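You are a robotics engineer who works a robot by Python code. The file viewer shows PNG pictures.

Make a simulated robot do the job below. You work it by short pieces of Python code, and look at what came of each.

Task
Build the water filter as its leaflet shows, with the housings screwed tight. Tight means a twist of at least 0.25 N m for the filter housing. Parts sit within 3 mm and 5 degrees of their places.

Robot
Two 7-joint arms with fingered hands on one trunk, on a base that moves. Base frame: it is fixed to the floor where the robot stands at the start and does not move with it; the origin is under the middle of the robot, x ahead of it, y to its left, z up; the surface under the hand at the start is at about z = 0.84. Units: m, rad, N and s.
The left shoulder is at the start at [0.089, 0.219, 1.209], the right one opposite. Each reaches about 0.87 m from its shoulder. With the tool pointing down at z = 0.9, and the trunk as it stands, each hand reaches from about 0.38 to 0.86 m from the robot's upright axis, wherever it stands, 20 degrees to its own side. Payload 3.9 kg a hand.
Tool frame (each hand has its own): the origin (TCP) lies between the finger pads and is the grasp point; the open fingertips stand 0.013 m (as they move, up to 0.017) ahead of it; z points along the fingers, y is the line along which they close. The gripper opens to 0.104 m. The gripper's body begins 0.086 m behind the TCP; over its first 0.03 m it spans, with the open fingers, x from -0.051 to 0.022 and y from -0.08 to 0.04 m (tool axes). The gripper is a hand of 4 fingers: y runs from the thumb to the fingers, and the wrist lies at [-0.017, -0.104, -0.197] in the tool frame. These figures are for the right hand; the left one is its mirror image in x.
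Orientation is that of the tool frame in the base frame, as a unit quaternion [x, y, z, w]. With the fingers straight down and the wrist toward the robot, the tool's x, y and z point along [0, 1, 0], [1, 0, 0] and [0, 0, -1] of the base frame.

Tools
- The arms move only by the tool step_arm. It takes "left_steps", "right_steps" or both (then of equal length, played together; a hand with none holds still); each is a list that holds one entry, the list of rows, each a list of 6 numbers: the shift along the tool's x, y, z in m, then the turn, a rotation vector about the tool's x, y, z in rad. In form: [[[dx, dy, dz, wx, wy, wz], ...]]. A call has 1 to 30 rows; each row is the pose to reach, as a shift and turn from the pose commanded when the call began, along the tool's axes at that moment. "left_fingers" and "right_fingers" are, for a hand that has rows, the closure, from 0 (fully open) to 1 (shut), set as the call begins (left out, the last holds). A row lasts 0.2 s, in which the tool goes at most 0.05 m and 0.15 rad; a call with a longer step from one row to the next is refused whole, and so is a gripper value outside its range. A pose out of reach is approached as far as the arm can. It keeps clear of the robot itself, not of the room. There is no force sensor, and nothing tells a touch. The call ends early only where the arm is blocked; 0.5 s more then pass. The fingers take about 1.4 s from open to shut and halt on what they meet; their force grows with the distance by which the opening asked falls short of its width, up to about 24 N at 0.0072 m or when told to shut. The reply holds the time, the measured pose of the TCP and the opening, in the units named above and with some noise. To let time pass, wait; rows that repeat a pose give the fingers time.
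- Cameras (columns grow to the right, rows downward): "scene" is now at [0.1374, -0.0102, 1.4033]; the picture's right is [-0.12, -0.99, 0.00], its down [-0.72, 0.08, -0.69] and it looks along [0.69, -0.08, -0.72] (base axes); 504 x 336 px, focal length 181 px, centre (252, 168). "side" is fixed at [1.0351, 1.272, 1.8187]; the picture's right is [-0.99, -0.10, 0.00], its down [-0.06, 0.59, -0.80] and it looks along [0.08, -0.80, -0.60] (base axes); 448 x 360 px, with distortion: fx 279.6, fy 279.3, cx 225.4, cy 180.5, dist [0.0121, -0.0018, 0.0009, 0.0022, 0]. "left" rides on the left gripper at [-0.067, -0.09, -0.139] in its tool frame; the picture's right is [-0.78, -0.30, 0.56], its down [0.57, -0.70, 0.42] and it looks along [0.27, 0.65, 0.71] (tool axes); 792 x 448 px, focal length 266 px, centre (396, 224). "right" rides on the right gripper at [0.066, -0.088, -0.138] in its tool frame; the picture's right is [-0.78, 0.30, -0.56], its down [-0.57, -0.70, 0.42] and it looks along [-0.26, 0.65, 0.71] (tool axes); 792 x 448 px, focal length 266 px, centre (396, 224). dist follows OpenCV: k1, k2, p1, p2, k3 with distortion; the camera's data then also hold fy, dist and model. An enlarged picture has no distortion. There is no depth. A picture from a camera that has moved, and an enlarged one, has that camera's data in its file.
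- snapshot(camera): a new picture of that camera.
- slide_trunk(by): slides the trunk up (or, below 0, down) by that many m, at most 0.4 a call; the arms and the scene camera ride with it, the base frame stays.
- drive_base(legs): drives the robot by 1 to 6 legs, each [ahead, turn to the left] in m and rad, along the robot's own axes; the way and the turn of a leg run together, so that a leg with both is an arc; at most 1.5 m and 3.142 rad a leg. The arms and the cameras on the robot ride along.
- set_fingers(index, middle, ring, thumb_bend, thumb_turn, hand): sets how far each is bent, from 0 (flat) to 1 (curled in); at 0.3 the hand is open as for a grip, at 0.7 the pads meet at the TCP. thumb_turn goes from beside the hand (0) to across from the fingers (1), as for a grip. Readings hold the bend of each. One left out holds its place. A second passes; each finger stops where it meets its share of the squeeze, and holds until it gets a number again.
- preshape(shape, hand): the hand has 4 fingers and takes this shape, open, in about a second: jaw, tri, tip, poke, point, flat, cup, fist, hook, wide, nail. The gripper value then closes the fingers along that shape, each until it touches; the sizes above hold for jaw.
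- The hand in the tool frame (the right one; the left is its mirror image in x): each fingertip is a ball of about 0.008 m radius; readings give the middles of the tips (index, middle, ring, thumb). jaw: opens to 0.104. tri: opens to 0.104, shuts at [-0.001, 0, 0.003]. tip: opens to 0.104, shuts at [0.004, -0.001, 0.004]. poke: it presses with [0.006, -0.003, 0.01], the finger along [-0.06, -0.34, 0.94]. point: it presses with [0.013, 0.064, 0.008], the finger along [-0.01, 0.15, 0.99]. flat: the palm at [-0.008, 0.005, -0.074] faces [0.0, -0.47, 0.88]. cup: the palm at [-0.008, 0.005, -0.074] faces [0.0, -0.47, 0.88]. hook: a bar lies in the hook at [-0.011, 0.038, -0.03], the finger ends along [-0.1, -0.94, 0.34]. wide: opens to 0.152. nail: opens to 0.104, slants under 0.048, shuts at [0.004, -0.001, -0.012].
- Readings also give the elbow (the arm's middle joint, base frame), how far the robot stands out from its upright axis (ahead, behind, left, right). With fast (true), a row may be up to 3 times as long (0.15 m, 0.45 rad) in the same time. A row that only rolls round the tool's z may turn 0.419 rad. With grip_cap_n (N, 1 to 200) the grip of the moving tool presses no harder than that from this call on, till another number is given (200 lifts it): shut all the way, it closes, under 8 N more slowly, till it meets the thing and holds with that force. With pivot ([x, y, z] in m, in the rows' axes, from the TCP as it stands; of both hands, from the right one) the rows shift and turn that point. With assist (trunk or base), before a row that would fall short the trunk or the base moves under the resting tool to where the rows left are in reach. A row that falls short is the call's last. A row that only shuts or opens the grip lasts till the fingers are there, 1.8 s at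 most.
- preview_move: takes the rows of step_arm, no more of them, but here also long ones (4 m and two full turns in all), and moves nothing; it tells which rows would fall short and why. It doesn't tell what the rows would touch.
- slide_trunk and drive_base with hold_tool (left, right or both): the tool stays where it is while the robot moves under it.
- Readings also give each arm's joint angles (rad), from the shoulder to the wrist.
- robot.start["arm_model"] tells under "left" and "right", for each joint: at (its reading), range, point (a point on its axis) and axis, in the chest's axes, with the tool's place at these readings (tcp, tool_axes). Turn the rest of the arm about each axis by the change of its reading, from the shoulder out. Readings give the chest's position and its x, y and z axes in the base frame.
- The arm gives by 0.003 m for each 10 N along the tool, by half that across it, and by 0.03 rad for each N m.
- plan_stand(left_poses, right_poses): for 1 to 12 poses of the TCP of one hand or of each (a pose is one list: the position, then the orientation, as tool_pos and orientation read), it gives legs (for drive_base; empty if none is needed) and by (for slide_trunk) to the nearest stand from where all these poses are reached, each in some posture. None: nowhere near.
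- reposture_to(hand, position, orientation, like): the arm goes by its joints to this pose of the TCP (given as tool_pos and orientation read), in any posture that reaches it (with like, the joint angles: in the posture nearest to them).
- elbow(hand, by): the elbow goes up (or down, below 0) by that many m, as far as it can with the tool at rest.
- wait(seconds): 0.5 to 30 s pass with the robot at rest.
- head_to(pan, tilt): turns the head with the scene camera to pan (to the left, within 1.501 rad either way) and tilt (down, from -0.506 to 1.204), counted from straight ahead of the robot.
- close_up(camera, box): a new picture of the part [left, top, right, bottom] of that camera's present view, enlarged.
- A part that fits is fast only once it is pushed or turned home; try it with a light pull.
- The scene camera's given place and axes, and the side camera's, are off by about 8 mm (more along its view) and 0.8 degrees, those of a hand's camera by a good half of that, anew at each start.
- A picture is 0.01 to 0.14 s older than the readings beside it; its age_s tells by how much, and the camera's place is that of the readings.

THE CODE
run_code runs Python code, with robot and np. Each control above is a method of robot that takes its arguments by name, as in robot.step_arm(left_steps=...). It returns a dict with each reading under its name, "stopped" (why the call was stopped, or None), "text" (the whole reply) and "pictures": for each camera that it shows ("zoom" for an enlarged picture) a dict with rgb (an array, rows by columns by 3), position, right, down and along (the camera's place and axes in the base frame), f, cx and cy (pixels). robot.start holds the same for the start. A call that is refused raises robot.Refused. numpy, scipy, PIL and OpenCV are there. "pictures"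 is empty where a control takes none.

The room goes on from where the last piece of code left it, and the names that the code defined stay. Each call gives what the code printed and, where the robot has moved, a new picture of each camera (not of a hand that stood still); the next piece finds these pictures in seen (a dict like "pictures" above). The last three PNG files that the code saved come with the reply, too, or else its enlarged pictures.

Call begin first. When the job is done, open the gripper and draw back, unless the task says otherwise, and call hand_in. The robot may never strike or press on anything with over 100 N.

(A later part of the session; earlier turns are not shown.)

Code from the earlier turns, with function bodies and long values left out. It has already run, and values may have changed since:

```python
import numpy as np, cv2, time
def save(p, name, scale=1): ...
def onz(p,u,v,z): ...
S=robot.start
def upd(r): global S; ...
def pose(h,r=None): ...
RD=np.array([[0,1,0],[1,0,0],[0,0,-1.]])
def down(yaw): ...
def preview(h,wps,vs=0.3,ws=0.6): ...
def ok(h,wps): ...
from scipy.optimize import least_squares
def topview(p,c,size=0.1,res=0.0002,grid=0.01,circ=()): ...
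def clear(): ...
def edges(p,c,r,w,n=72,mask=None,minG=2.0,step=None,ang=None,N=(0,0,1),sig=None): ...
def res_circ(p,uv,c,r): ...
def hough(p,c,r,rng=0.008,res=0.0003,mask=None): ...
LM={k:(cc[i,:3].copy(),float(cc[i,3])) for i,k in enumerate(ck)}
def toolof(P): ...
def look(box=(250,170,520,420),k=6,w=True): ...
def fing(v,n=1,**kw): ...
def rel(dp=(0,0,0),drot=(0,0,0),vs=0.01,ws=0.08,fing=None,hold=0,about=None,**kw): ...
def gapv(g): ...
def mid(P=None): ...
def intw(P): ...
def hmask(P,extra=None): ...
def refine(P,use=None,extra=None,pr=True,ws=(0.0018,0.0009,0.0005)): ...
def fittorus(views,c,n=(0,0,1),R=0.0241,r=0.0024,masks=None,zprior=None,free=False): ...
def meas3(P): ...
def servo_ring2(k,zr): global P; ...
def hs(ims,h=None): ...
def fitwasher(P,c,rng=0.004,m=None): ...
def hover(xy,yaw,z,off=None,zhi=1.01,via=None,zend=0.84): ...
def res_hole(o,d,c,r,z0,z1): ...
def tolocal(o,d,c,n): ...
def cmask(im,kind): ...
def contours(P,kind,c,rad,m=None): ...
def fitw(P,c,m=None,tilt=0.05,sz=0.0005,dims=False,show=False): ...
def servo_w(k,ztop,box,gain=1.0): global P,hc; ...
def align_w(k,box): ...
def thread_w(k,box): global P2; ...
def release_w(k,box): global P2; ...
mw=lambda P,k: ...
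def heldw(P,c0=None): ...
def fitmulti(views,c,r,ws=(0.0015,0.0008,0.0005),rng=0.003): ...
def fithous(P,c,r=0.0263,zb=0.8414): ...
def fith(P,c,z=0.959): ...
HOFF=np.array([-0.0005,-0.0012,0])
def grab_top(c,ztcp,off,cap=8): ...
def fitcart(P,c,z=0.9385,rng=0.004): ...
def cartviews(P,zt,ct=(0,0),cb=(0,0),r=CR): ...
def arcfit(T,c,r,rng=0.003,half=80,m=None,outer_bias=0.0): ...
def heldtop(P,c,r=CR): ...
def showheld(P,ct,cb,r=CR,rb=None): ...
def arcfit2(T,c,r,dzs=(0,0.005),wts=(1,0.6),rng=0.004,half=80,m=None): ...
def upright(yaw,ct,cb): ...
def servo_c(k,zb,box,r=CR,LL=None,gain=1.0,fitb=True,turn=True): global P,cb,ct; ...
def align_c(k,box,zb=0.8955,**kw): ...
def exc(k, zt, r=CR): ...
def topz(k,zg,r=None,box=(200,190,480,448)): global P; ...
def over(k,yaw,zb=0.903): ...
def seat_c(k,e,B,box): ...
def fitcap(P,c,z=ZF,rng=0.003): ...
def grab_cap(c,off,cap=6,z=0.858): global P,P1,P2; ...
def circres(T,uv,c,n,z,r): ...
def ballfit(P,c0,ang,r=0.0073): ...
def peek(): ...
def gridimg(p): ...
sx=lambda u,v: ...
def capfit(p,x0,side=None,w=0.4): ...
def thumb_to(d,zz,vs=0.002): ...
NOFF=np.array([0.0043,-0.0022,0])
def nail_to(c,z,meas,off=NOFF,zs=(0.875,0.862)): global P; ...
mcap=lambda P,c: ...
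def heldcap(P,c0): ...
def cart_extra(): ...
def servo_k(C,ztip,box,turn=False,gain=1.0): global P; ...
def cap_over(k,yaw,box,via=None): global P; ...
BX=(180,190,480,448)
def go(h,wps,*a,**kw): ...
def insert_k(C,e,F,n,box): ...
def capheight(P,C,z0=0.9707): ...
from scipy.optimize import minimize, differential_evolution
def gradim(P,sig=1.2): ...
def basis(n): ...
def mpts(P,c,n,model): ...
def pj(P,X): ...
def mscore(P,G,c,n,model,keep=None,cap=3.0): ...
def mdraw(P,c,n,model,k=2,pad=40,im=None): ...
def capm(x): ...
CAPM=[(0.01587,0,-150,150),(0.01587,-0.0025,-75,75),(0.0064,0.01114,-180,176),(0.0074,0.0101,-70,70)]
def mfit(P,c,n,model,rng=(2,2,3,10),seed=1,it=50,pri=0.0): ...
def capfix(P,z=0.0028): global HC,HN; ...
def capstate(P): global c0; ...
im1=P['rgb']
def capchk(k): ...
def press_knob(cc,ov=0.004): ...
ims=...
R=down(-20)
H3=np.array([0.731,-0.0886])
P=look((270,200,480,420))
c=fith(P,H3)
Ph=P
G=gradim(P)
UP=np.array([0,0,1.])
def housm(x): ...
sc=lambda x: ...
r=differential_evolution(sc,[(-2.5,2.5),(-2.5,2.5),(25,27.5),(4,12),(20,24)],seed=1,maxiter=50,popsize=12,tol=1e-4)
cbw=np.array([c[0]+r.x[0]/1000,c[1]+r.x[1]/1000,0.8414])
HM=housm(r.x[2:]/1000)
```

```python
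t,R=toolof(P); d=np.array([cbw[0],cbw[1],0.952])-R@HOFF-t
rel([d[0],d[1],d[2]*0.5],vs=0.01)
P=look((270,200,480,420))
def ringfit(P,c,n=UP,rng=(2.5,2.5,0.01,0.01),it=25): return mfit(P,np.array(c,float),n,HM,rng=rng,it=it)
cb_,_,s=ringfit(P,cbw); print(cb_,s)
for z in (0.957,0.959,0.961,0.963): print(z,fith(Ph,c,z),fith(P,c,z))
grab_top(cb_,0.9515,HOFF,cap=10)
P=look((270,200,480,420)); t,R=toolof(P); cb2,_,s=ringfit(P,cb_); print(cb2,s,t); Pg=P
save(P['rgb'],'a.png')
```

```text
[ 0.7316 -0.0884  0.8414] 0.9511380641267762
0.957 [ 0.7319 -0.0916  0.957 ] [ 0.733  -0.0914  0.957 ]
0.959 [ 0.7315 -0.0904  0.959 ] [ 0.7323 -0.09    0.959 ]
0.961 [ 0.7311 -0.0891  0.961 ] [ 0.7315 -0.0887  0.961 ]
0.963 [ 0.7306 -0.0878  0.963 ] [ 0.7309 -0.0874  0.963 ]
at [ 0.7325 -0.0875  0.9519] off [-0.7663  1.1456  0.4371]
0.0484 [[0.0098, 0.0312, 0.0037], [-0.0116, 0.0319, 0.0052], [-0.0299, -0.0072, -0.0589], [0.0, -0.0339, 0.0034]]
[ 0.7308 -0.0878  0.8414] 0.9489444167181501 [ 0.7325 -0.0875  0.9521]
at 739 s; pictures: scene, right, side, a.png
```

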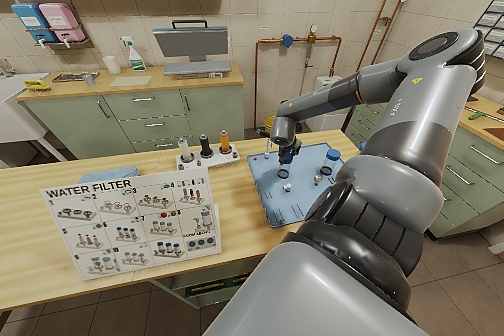

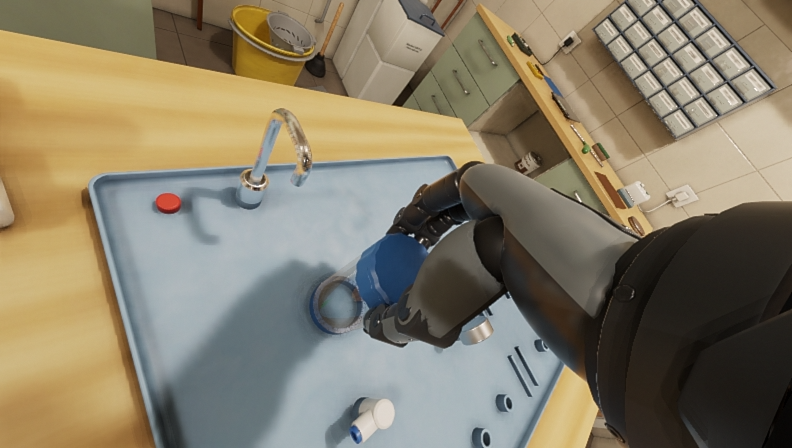

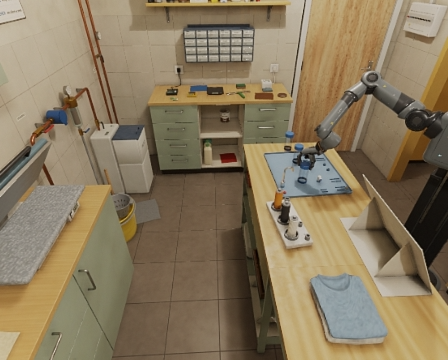

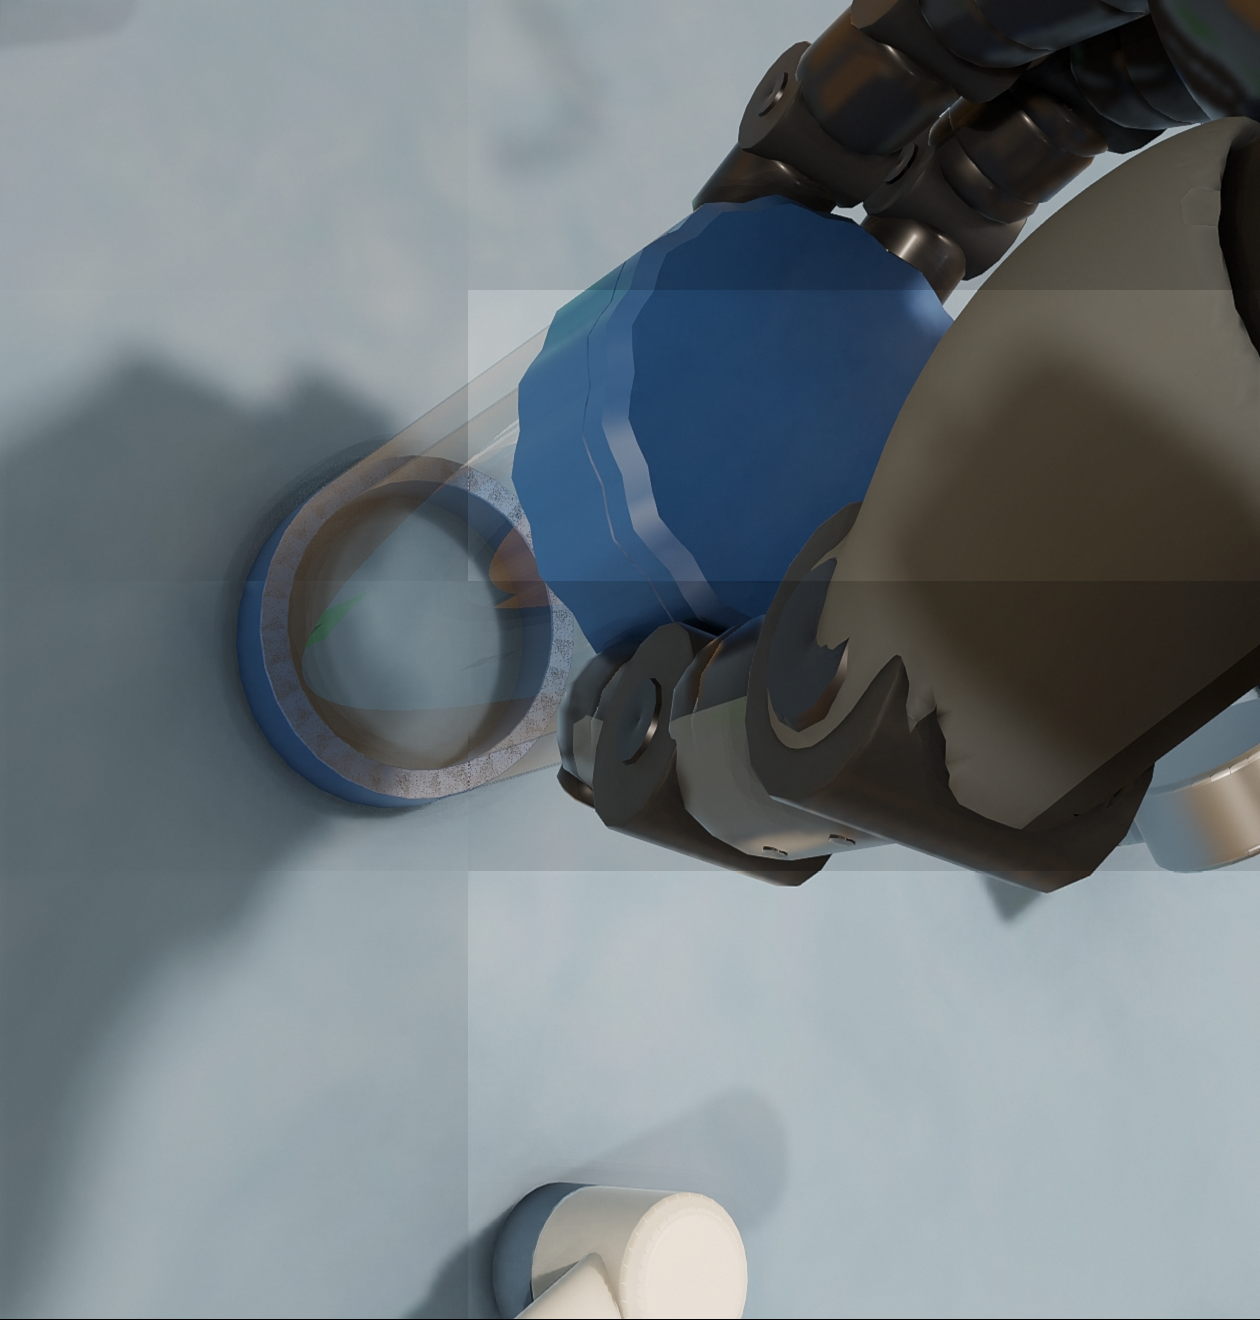

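```python
HB=(230,200,480,400); LH=0.120
def htop(T,c,m):
    uv=edges(T,c,0.0254,0.0013,mask=m,sig=0.0009,n=120)
    s=least_squares(lambda x:res_circ(T,uv,[x[0],x[1],c[2]],0.0254)*1000,c[:2],loss='cauchy',f_scale=0.5,x_scale=0.001)
    return np.array([*s.x,c[2]])
def heldh(P,rng=3,bottom=True):
    global ht,hb
    T=intw(P); m=hmask(P); ht=htop(T,htop(T,ht,m),m); s=0
    if bottom:
        n=ht-hb; n/=np.linalg.norm(n); hb,_,s=mfit(T,hb,n,HM,rng=(rng,rng,0.01,0.01),it=25)
    return s
def showh(P):
    T=intw(P); n=ht-hb; n/=np.linalg.norm(n)
    return hs([mdraw(T,hb,n,HM,2),topview(T,ht,0.07,0.00012,circ=(0.0254,))])
t,R=toolof(Pg); hb=RD@R.T@(cb2-t); ht=RD@R.T@(cb2+[0,0,LH]-t); print(hb,ht); print(heldh(Pg),hb,ht)
rel([0,0,0.03],vs=0.01); P=look(HB,5); print(heldh(P,5),hb,ht,S['right_finger_gap'])
R=down(-40); t,_=pose('right')
w=[((t[0]+0.005,t[1]+0.005,1.05),R),((0.76,-0.02,1.115),down(-30)),((0.80,0.20,1.115),down(0)),((*LM['s1'][0][:2],1.115),down(25))]
assert ok('right',w); go('right',w,vs=0.025,ws=0.08,quiet=True); print(clear())
P=look(HB,5); print(heldh(P,5),hb,ht,S['right_finger_gap'])
save(showh(P),'a.png')
```

```text
[-0.0016 -0.0013 -0.1107] [-0.0011 -0.0014  0.0093]
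0.9542730892796308 [-0.0015 -0.0013 -0.1107] [-0.0021 -0.0015  0.0093]
0.9544271097695186 [-0.0013 -0.0018 -0.1107] [-0.0025 -0.0014  0.0093] 0.0477
elbow [0.56  0.024 1.253] leaf 0.204 q [1.176, 0.902, -0.635, 0.881, -2.269, 1.248, -2.669]
0.855511632698115 [-0.0042 -0.0002 -0.1107] [-0.0027 -0.0001  0.0093] 0.0476
at 746 s; pictures: scene, right, side, a.png
```

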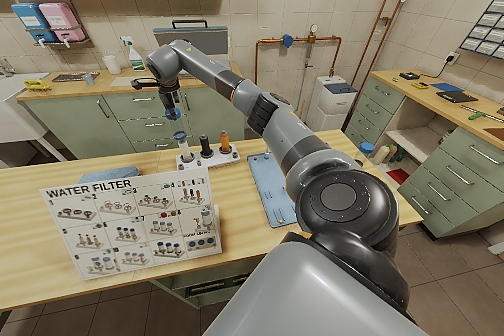

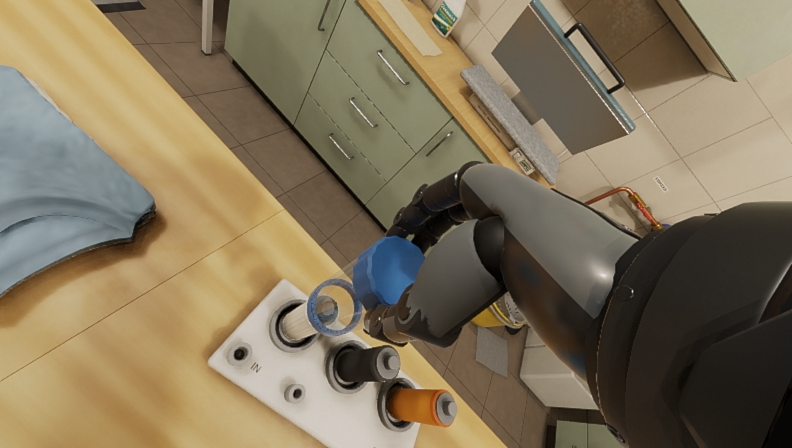

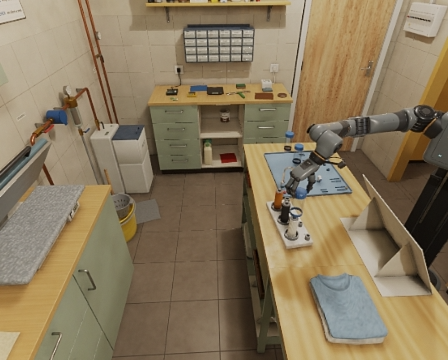

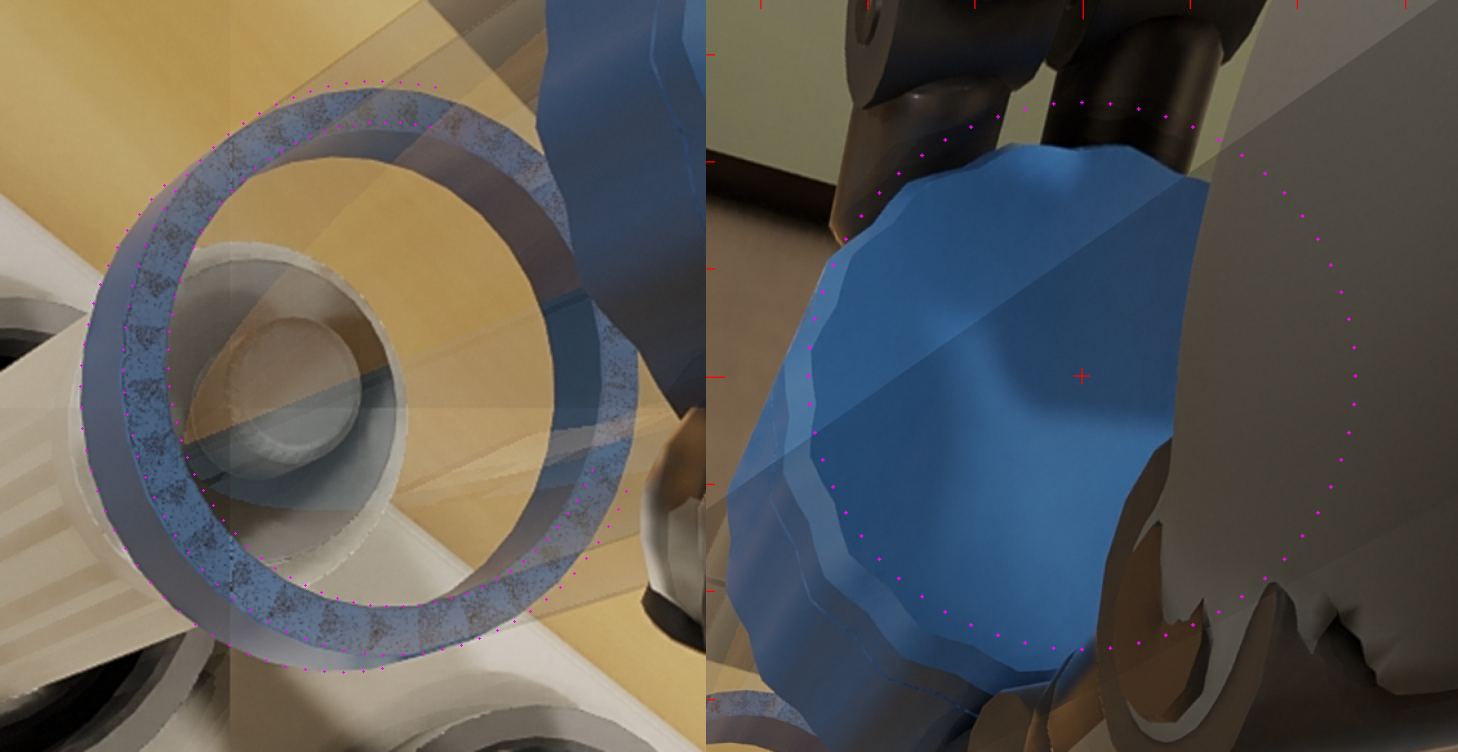

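```python
T=intw(P); n=np.array([0,0,1.])
cc,nn,s=mfit(T,np.array([-0.002,-0.001,-0.114]),n,HM,rng=(5,5,8,0.01),it=30); print(cc,s)
m=hmask(P)
for z in (0.0093,0.007,0.005,0.003,0.001):
    c1=hough(T,[-0.002,-0.0015,z],0.0254,0.005)[0]; print(htop(T,c1,m))
save(hs([mdraw(T,cc,nn,HM,2),topview(T,[-0.002,-0.0015,cc[2]+LH],0.07,0.00012,circ=(0.0254,))]),'a.png'); print(S['right_fingertips'])
```

```text
[-0.0029 -0.0012 -0.1159] 0.9634758868589745
[-0.0066  0.0025  0.0093]
[-0.0042 -0.0011  0.007 ]
[-0.0026 -0.0017  0.005 ]
[-0.0011 -0.0023  0.003 ]
[ 0.0004 -0.0029  0.001 ]
[[0.0098, 0.0312, 0.0037], [-0.0109, 0.0313, 0.0035], [-0.0302, -0.0049, -0.0658], [-0.0002, -0.0342, 0.0029]]
at 746 s; pictures: a.png
```

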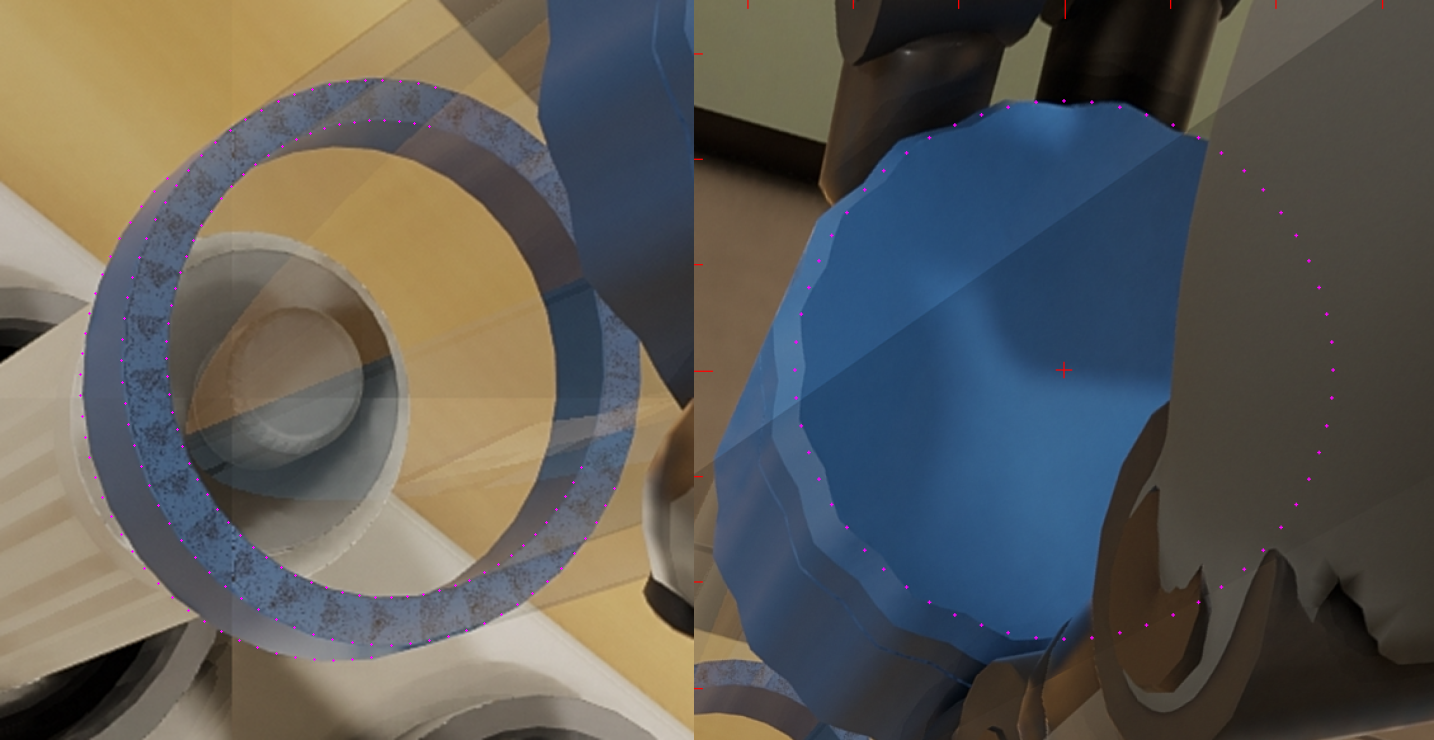

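```python
def heldh(P,rng=3,rz=4):
    global ht,hb
    T=intw(P); m=hmask(P); n=ht-hb; n/=np.linalg.norm(n); hb,_,s=mfit(T,hb,n,HM,rng=(rng,rng,rz,0.01),it=22)
    ht=np.array([ht[0],ht[1],hb[2]+LH]); ht=htop(T,htop(T,ht,m),m); return s
hb=cc.copy(); ht=np.array([-0.002,-0.0019,hb[2]+LH])
def hous_extra():
    return np.vstack([exc(k,0.97) for k in ('s1','s2','s3')]+[np.array([[*(RD@(hb+(ht-hb)*s)),0.028] for s in np.linspace(0,1,8)])])
def hstate(k,new=True,box=BX):
    global P
    if new: P=look(box,5)
    P=refine(P,extra=hous_extra(),pr=False); s=heldh(P); t,R=toolof(P)
    B=t+R@RD@hb; A=R@RD@(ht-hb); A/=np.linalg.norm(A); e=B-LM[k][0]
    print('top',ht,'bot',hb,'%.2f'%s,'err mm',(e[:2]*1000).round(2),'bot z %.4f'%B[2],'tilt',np.degrees(A[:2]).round(2),'inl %.2f'%P.get('inl',0),'gap',P['gap'])
    return e,B,A
e,B,A=hstate('s1',False)
rel([-e[0],-e[1],0.990-B[2]],drot=np.degrees(np.cross(A,UP)),about=B,vs=0.01)
e,B,A=hstate('s1')
assert np.linalg.norm(e[:2])<0.004
rel([-e[0],-e[1],0.972-B[2]],vs=0.008); rel([0,0,0.888-0.972],vs=0.012)
e,B,A=hstate('s1'); print(clear())
save(showh(P),'a.png')
```

```text
top [-0.002  -0.0019  0.0042] bot [-0.003  -0.0011 -0.1158] 0.96 err mm [-2.06 -1.15] bot z 0.9979 tilt [ 0.51 -0.21] inl 0.93 gap 0.0476
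top [-0.0027 -0.0017  0.0051] bot [-0.0033 -0.0008 -0.1149] 0.96 err mm [-1.45  0.86] bot z 0.9913 tilt [ 0.38 -0.25] inl 0.95 gap 0.0476
top [-0.0033 -0.0011  0.0063] bot [-0.0039 -0.0001 -0.1137] 0.91 err mm [ 1.51 -0.34] bot z 0.8883 tilt [-0.02 -0.23] inl 0.96 gap 0.0475
elbow [0.55  0.026 1.207] leaf 0.148 q [1.03, 0.815, -0.642, 0.82, -2.339, 1.052, -2.642]
at 750 s; pictures: scene, right, side, a.png
```

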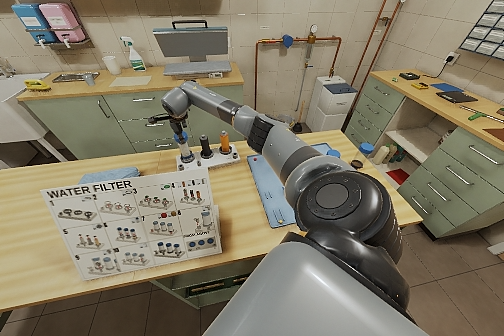

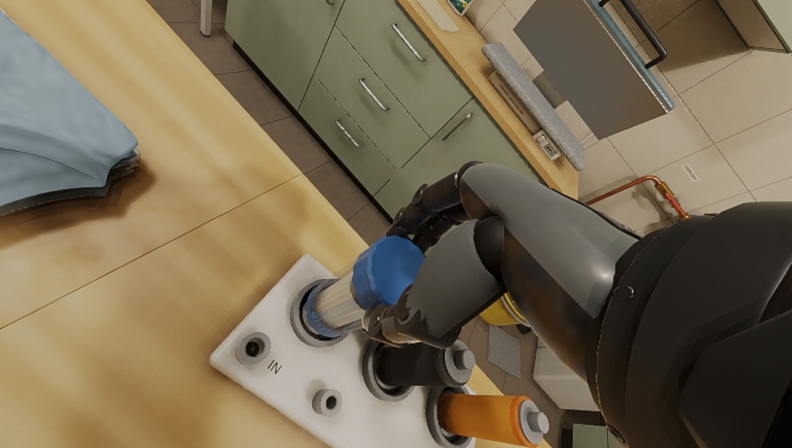

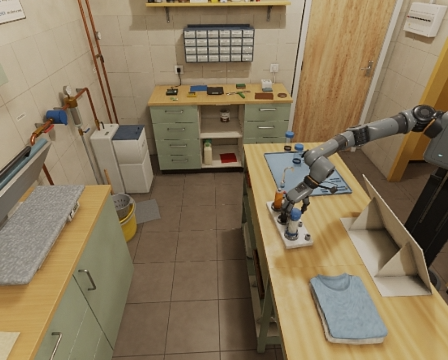

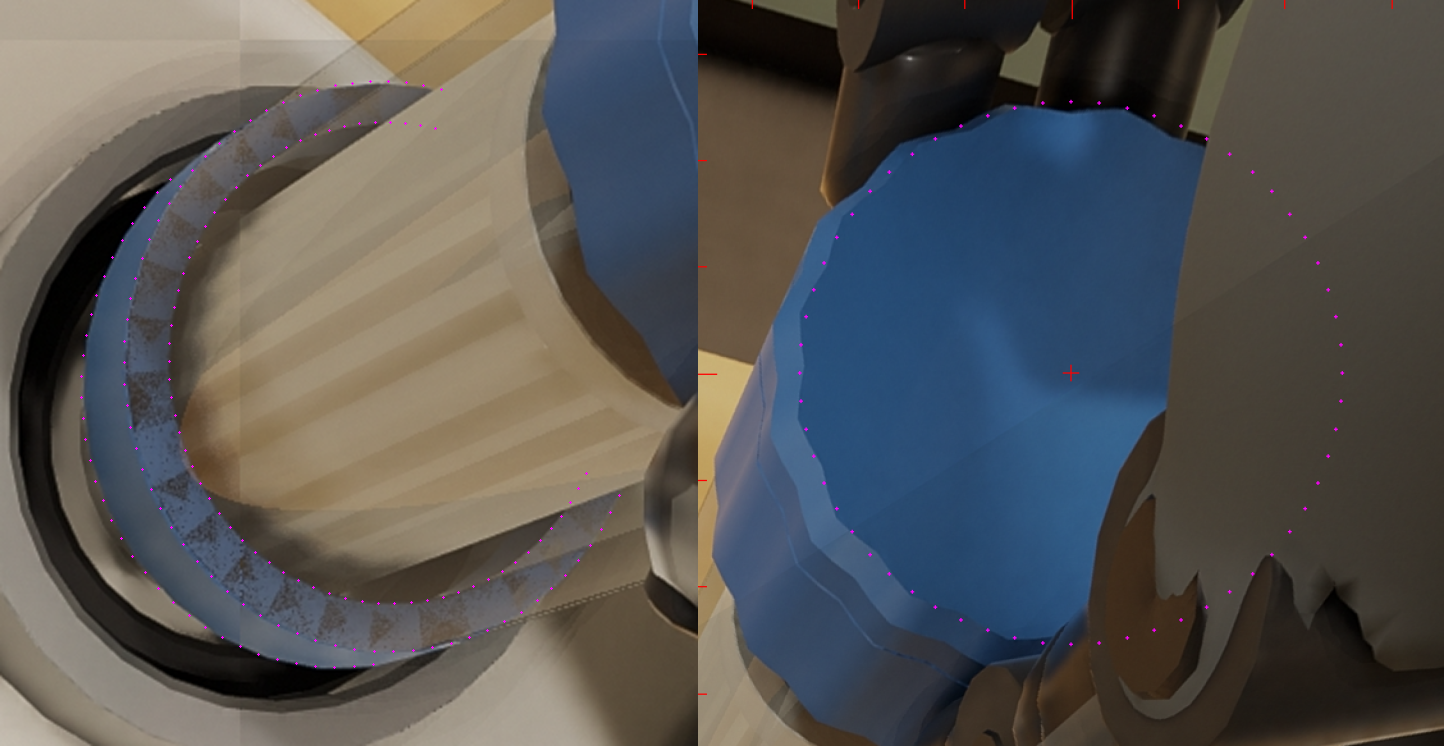

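```python
HT0=np.array([-0.002,-0.0018])
def heldh(P,rng=3):
    global ht,hb
    T=intw(P); m=hmask(P); best=None
    G=gradim(T); zs=np.arange(-0.003,0.014,0.0005)
    X,_=mpts(T,ht,UP,[(0.0254,0,-180,177)]); u=pj(T,X).astype(int); H,W=m.shape; keep=m[np.clip(u[:,1],0,H-1),np.clip(u[:,0],0,W-1)]>0
    sc=[np.mean([mscore(T,G,np.array([*HT0,z]),UP,[(r,0,-180,177)],keep) for r in (0.0250,0.0254,0.0258)]) for z in zs]
    sc=np.array(sc)*np.exp(-0.5*((zs-ht[2])/0.008)**2); c=np.array([*HT0,zs[np.argmax(sc)]])
    for i in range(2):
        uv=edges(T,c,0.0254,0.001,mask=m,sig=0.0008,n=120)
        s=least_squares(lambda x:np.r_[res_circ(T,uv,x,0.0254)*1000,(x[:2]-HT0)*1000*4],c,loss='cauchy',f_scale=0.7,x_scale=0.001); c=s.x
    ht=c; n=ht-hb; n/=np.linalg.norm(n); hb,_,s=mfit(T,np.array([hb[0],hb[1],ht[2]-LH]),n,HM,rng=(rng,rng,0.01,0.01),it=18); return s
ht=np.array([*HT0,0.0042]); e,B,A=hstate('s1',False)
def align_h(k,e,B,A,z=0.882,turn=True):
    for i in range(4):
        rel([-e[0]*0.8,-e[1]*0.8,z-B[2]],drot=np.degrees(np.cross(A,UP))*(0.7 if turn and np.hypot(*A[:2])>0.008 else 0),about=B,vs=0.004); e,B,A=hstate(k)
        if np.linalg.norm(e[:2])<0.0007: break
    return e,B,A
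e,B,A=align_h('s1',e,B,A)
save(showh(P),'a.png')
```

```text
top [-0.002  -0.0017  0.0043] bot [-0.0036 -0.0006 -0.1157] 0.90 err mm [ 2.   -0.58] bot z 0.8863 tilt [ 0.48 -0.11] inl 0.97 gap 0.0475
top [-0.002  -0.0017  0.0043] bot [-0.0035 -0.0005 -0.1157] 0.89 err mm [-0.48  0.13] bot z 0.8833 tilt [ 0.46 -0.14] inl 0.96 gap 0.0475
at 752 s; pictures: scene, right, side, a.png
```

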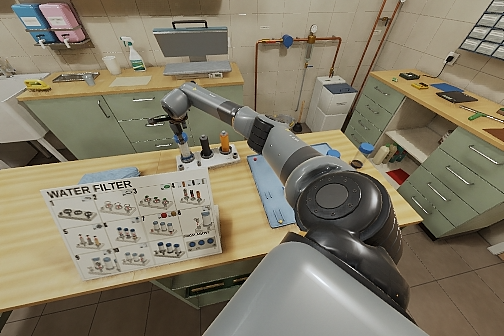

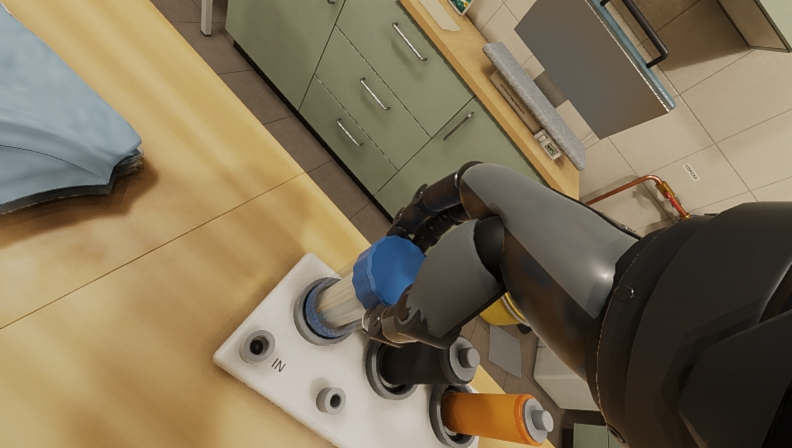

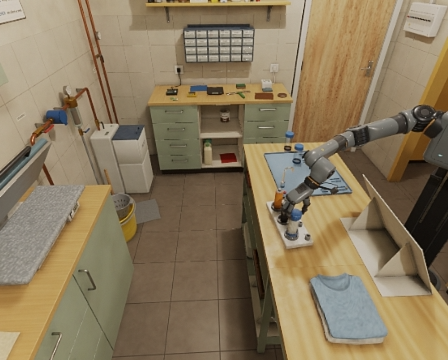

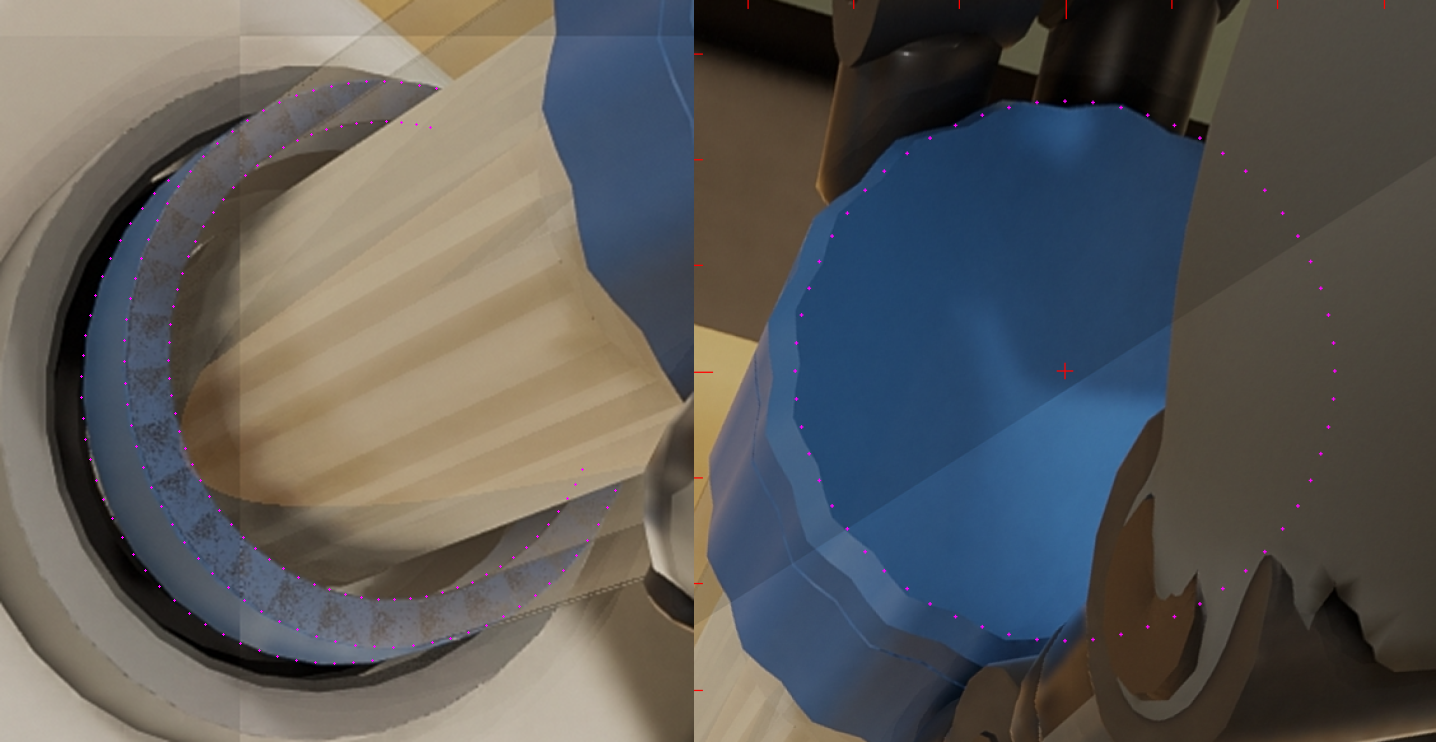

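```python
def lower_h(k,e,B,A,lim=0.0022):
    zc=B[2]
    for dz in (-0.004,-0.002,-0.002,-0.002,-0.002,-0.002,-0.002):
        rel([-e[0]*0.3,-e[1]*0.3,dz],vs=0.002); zc+=dz; e,B,A=hstate(k); print('   cmd %.4f'%zc)
        if B[2]-zc>lim: break
    return e,B,A,zc
e,B,A,zc=lower_h('s1',e,B,A)
save(showh(P),'a.png')
```

```text
top [-0.002  -0.0019  0.0043] bot [-0.0031 -0.0009 -0.1157] 0.89 err mm [-0.21 -0.53] bot z 0.8791 tilt [ 0.23 -0.17] inl 0.95 gap 0.0476
   cmd 0.8793
top [-0.002  -0.0019  0.0044] bot [-0.0028 -0.0008 -0.1156] 0.93 err mm [-0.3  -0.15] bot z 0.8775 tilt [ 0.1  -0.25] inl 0.97 gap 0.0476
   cmd 0.8773
top [-0.002  -0.0017  0.0041] bot [-0.003  -0.0013 -0.1159] 0.94 err mm [-0.05  0.04] bot z 0.8752 tilt [0.08 0.05] inl 0.96 gap 0.0475
   cmd 0.8753
top [-0.002  -0.0017  0.0043] bot [-0.0031 -0.0013 -0.1157] 0.93 err mm [-0.04  0.12] bot z 0.8751 tilt [0.11 0.03] inl 0.96 gap 0.0476
   cmd 0.8733
top [-0.002  -0.0018  0.0049] bot [-0.0031 -0.0007 -0.1151] 0.94 err mm [-0.02  0.01] bot z 0.8751 tilt [0.05 0.12] inl 0.95 gap 0.0479
   cmd 0.8713
at 758 s; pictures: scene, right, side, a.png
```

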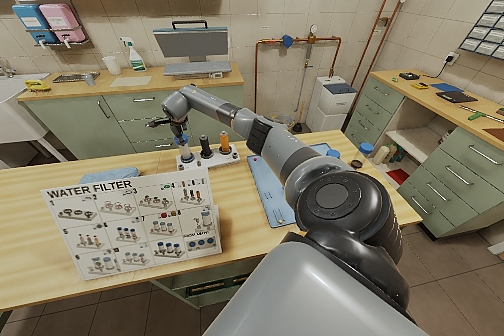

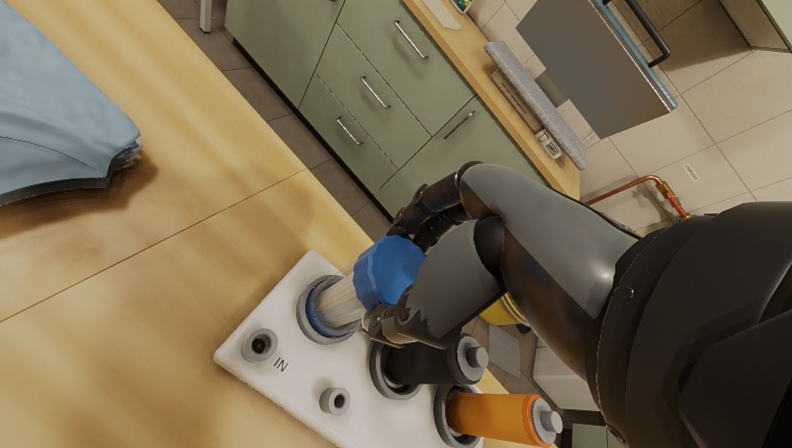

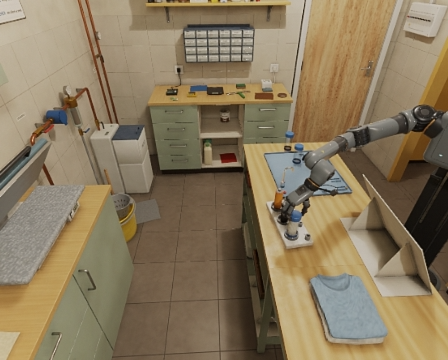

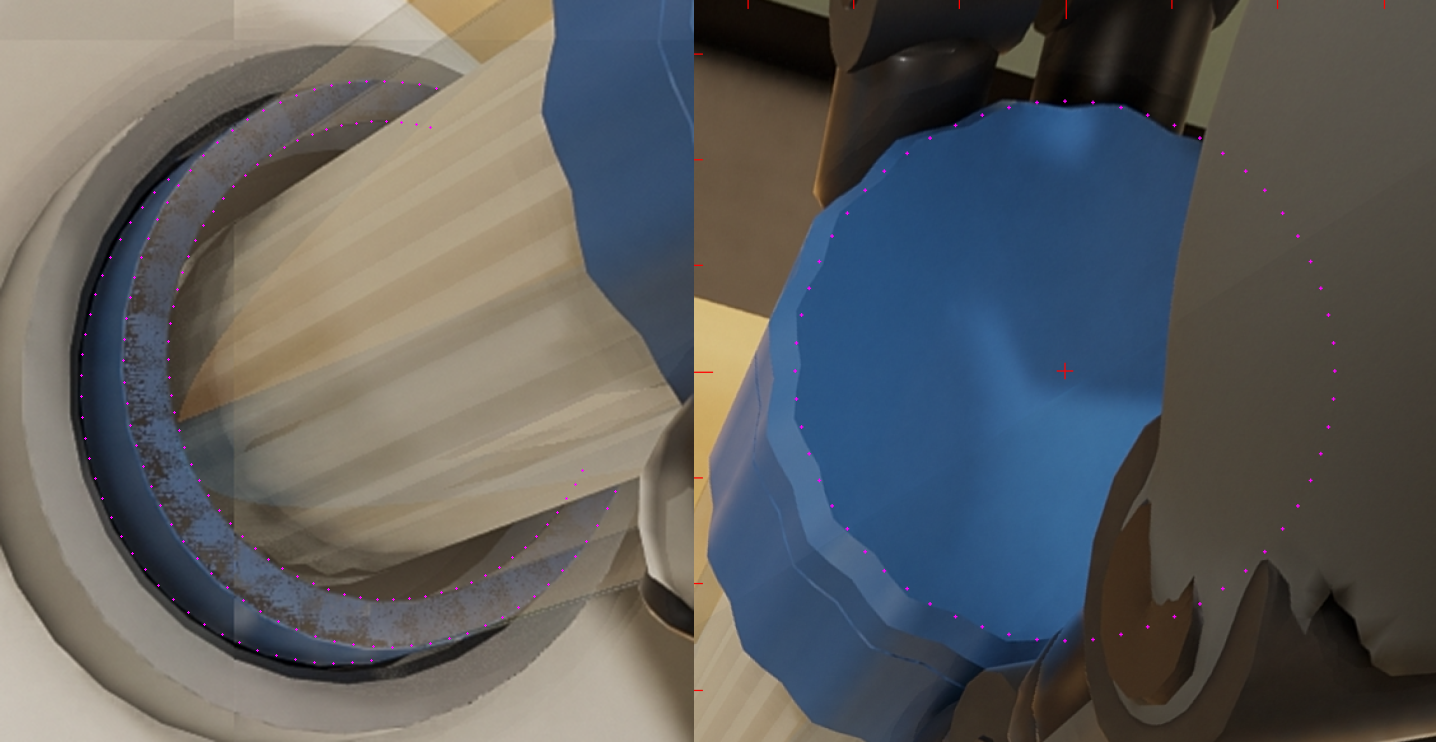

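```python
def outline(T,c,m,n=360):
    uv=edges(T,c,0.0254,0.0011,mask=m,sig=0.002,n=n,minG=1.5); X=np.array([onz(T,u,c[2]) for u in uv]).reshape(-1,3)[:,:2]-c[:2]
    return np.arctan2(X[:,1],X[:,0]),np.hypot(*X.T)
def flute(T,c,m,N=None):
    a,r=outline(T,c,m); out=[]
    for NN in ([N] if N else range(12,21)):
        M=np.stack([np.ones_like(a),np.cos(a),np.sin(a),np.cos(NN*a),np.sin(NN*a)],1); w=np.ones_like(a)
        for i in range(5):
            x=np.linalg.lstsq(M*w[:,None],r*w,rcond=None)[0]; res=M@x-r; w=1/np.sqrt(1+(res/0.0002)**2)
        out.append((NN,round(np.hypot(x[3],x[4])*1000,3),round(np.degrees(np.arctan2(x[4],x[3]))/NN,2),round(np.median(np.abs(res))*1000,3)))
    return out
print(flute(Ph,np.array([0.7311,-0.0889,0.9614]),hmask(Ph)))
print(flute(intw(P),ht,hmask(P)))
def yawof(R): return np.degrees(np.arctan2(R[1,1],R[0,1]))
def twist(k,a,dz=0,ws=0.14):
    t,R=pose('right'); return rel([0,0,dz],drot=(0,0,a),about=[*LM[k][0][:2],t[2]],ws=ws)
rel([0,0,0.001]); print(yawof(pose('right')[1]))
twist('s1',-24); e,B,A=hstate('s1'); print(yawof(toolof(P)[1]),clear()); im1=showh(P); print(flute(intw(P),ht,hmask(P)))
save(im1,'a.png')
```

```text
Traceback (most recent call last):
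  File "code148", line 12, in <module>
    print(flute(Ph,np.array([0.7311,-0.0889,0.9614]),hmask(Ph)))
          ~~~~~^^^^^^^^^^^^^^^^^^^^^^^^^^^^^^^^^^^^^^^^^^^^^^^^
  File "code148", line 5, in flute
    a,r=outline(T,c,m); out=[]
        ~~~~~~~^^^^^^^
  File "code148", line 2, in outline
    uv=edges(T,c,0.0254,0.0011,mask=m,sig=0.002,n=n,minG=1.5); X=np.array([onz(T,u,c[2]) for u in uv]).reshape(-1,3)[:,:2]-c[:2]
                                                                           ~~~^^^^^^^^^^
TypeError: onz() missing 1 required positional argument: 'z'
at 758 s; pictures: none, as the robot has not moved
```

```python
def backp(T,uv,z):
    d=np.outer((uv[:,0]-T['cx'])/T['f'],T['right'])+np.outer((uv[:,1]-T['cy'])/T['f'],T['down'])+np.array(T['along']); o=np.array(T['position'])
    return o+d*((z-o[2])/d[:,2])[:,None]
def outline(T,c,m,n=360):
    uv=edges(T,c,0.0254,0.0011,mask=m,sig=0.002,n=n,minG=1.5); X=backp(T,uv,c[2])[:,:2]-c[:2]
    return np.arctan2(X[:,1],X[:,0]),np.hypot(*X.T)
print(flute(Ph,np.array([0.7311,-0.0889,0.9614]),hmask(Ph)))
print(flute(intw(P),ht,hmask(P)))
def yawof(R): return np.degrees(np.arctan2(R[1,1],R[0,1]))
def twist(k,a,dz=0,ws=0.14):
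    t,R=pose('right'); return rel([0,0,dz],drot=(0,0,a),about=[*LM[k][0][:2],t[2]],ws=ws)
rel([0,0,0.001]); print(yawof(pose('right')[1]))
twist('s1',-24); e,B,A=hstate('s1'); print(yawof(toolof(P)[1]),clear()); im1=showh(P); print(flute(intw(P),ht,hmask(P)))
save(im1,'a.png')
```

```text
[(12, np.float64(0.124), np.float64(6.46), np.float64(0.315)), (13, np.float64(0.119), np.float64(9.4), np.float64(0.293)), (14, np.float64(0.264), np.float64(2.8), np.float64(0.274)), (15, np.float64(0.084), np.float64(-9.46), np.float64(0.308)), (16, np.float64(0.405), np.float64(-8.02), np.float64(0.096)), (17, np.float64(0.147), np.float64(-1.63), np.float64(0.29)), (18, np.float64(0.153), np.float64(5.07), np.float64(0.292)), (19, np.float64(0.041), np.float64(-9.42), np.float64(0.315)), (20, np.float64(0.172), np.float64(5.56), np.float64(0.281))]
[(12, np.float64(0.084), np.float64(-13.58), np.float64(0.244)), (13, np.float64(0.222), np.float64(13.02), np.float64(0.208)), (14, np.float64(0.184), np.float64(-5.07), np.float64(0.222)), (15, np.float64(0.344), np.float64(3.99), np.float64(0.137)), (16, np.float64(0.413), np.float64(10.1), np.float64(0.041)), (17, np.float64(0.331), np.float64(-5.97), np.float64(0.153)), (18, np.float64(0.142), np.float64(1.09), np.float64(0.24)), (19, np.float64(0.161), np.float64(8.46), np.float64(0.215)), (20, np.float64(0.111), np.float64(6.8), np.float64(0.233))]
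24.910759270670784
top [-0.002  -0.0018  0.0048] bot [-0.003  -0.0011 -0.1152] 0.94 err mm [-0.23  0.11] bot z 0.8754 tilt [0.06 0.12] inl 0.96 gap 0.0481
0.960224179977627 elbow [0.541 0.063 1.216] leaf 0.127 q [1.126, 0.723, -0.737, 0.731, -2.546, 1.227, -2.157]
[(12, np.float64(0.07), np.float64(-11.65), np.float64(0.249)), (13, np.float64(0.214), np.float64(-13.57), np.float64(0.2)), (14, np.float64(0.192), np.float64(-2.82), np.float64(0.217)), (15, np.float64(0.349), np.float64(5.55), np.float64(0.122)), (16, np.float64(0.41), np.float64(-11.09), np.float64(0.037)), (17, np.float64(0.331), np.float64(-4.7), np.float64(0.156)), (18, np.float64(0.139), np.float64(3.13), np.float64(0.238)), (19, np.float64(0.157), np.float64(9.16), np.float64(0.213)), (20, np.float64(0.132), np.float64(7.29), np.float64(0.229))]
at 760 s; pictures: scene, right, side, a.png
```

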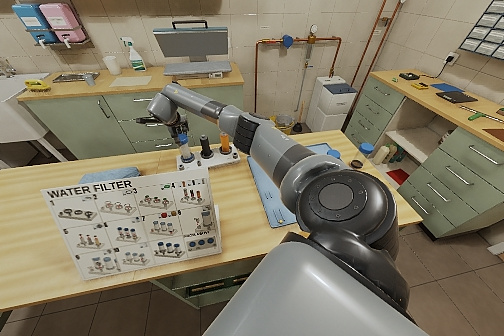

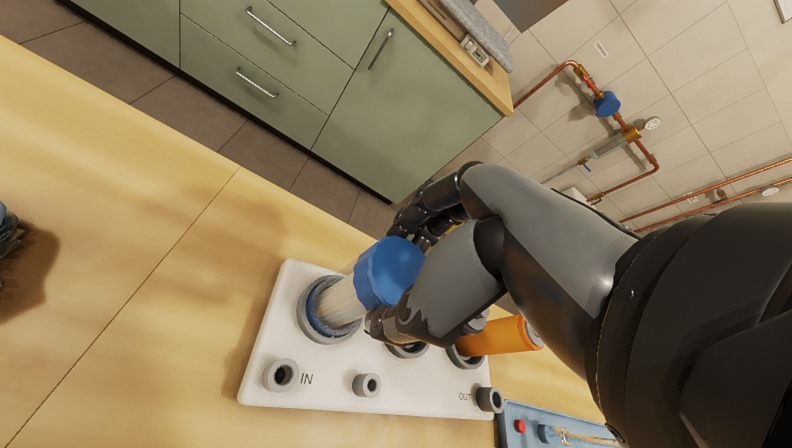

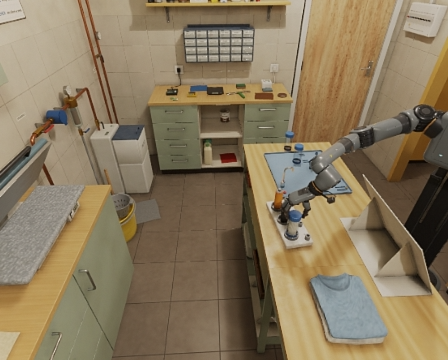

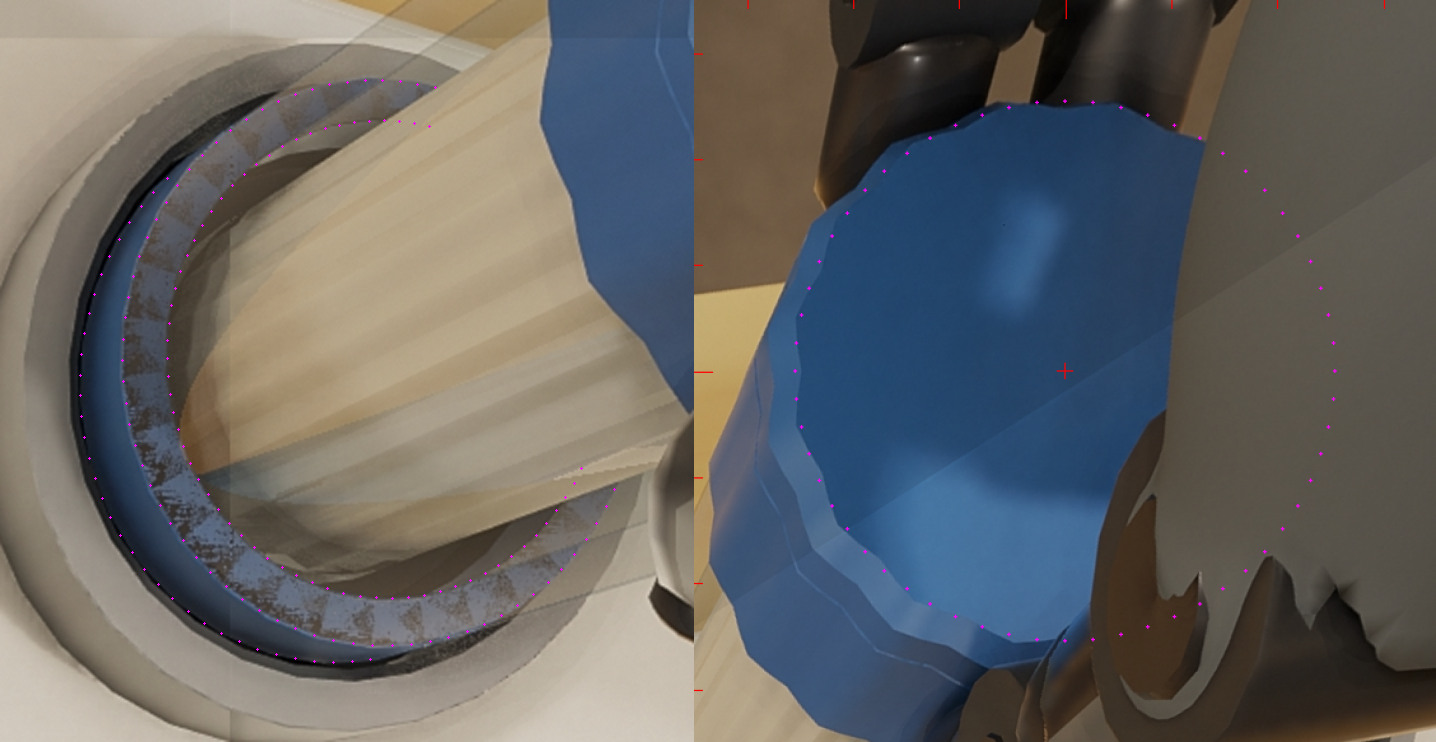

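```python
HZ={'s1':0.995,'s2':0.995,'s3':0.995}; LOG=[]
def hworld(k,new=True,box=BX):
    """height of the top and flute phase of the housing in socket k"""
    global P
    if new: P=look(box,5)
    t,R=toolof(P); ax=LM[k][0]
    ex=np.vstack([exc(j,0.97) for j in ('s1','s2','s3')]+[np.array([[*(R.T@(np.array([*LM[j][0][:2],z])-t)),0.028] for z in np.linspace(0.888,HZ[j]-0.01,8)]) for j in HOUSED])
    P=refine(P,extra=ex,pr=False); m=hmask(P); G=gradim(P); zs=HZ[k]+np.arange(-0.005,0.003,0.0005); mod=lambda r:[(r,0,-180,177)]
    X,_=mpts(P,np.array([*ax[:2],HZ[k]]),UP,mod(0.0254)); u=pj(P,X).astype(int); H,W=m.shape; keep=m[np.clip(u[:,1],0,H-1),np.clip(u[:,0],0,W-1)]>0
    sc=np.array([np.mean([mscore(P,G,np.array([*ax[:2],z]),UP,mod(r),keep) for r in (0.0250,0.0254,0.0258)]) for z in zs])*np.exp(-0.5*((zs-HZ[k])/0.008)**2)
    c=np.array([*ax[:2],zs[np.argmax(sc)]])
    for i in range(2):
        uv=edges(P,c,0.0254,0.001,mask=m,sig=0.0008,n=160)
        c=least_squares(lambda x:np.r_[res_circ(P,uv,x,0.0254)*1000,(x[:2]-ax[:2])*1000*6],c,loss='cauchy',f_scale=0.7,x_scale=0.001).x
    f=flute(P,c,m,16)[0]; HZ[k]=c[2]; t,R=toolof(P); y=yawof(R)
    LOG.append((k,S['time'] if 'time' in S else 0,c[2],f[2],y))
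    print('%s top %.4f off %s phase %.2f (amp %.2f res %.2f) | yaw %.2f in-hand %.2f  top-tcp %.1f inl %.2f gap %.4f'%(k,c[2],((c-ax)[:2]*1000).round(1),f[2],f[1],f[3],y,(f[2]-y)%22.5,(c[2]-t[2])*1000,P.get('inl',0),P['gap']))
    return c,f[2],y
HOUSED=['s1']
hworld('s1',False)
twist('s1',-24,-0.0003); hworld('s1'); print(clear())
rel([0,0,0.002]); fing(gapv(0.068),2); hworld('s1')
save(topview(P,[*LM['s1'][0][:2],HZ['s1']],0.07,0.00012,circ=(0.0254,)),'a.png')
```

```text
s1 top 0.9952 off [0.  0.3] phase -10.11 (amp 0.41 res 0.03) | yaw 0.95 in-hand 11.44  top-tcp 4.6 inl 0.96 gap 0.0481
s1 top 0.9953 off [0.  0.7] phase 9.73 (amp 0.41 res 0.03) | yaw -23.04 in-hand 10.27  top-tcp 5.0 inl 0.93 gap 0.0485
elbow [0.506 0.14  1.254] leaf 0.135 q [1.344, 0.499, -0.86, 0.26, -2.585, 1.3, -1.859]
s1 top 0.9959 off [-0.  1.] phase 9.89 (amp 0.40 res 0.05) | yaw -22.98 in-hand 10.37  top-tcp 5.6 inl 0.92 gap 0.0681
at 764 s; pictures: scene, right, side, a.png
```

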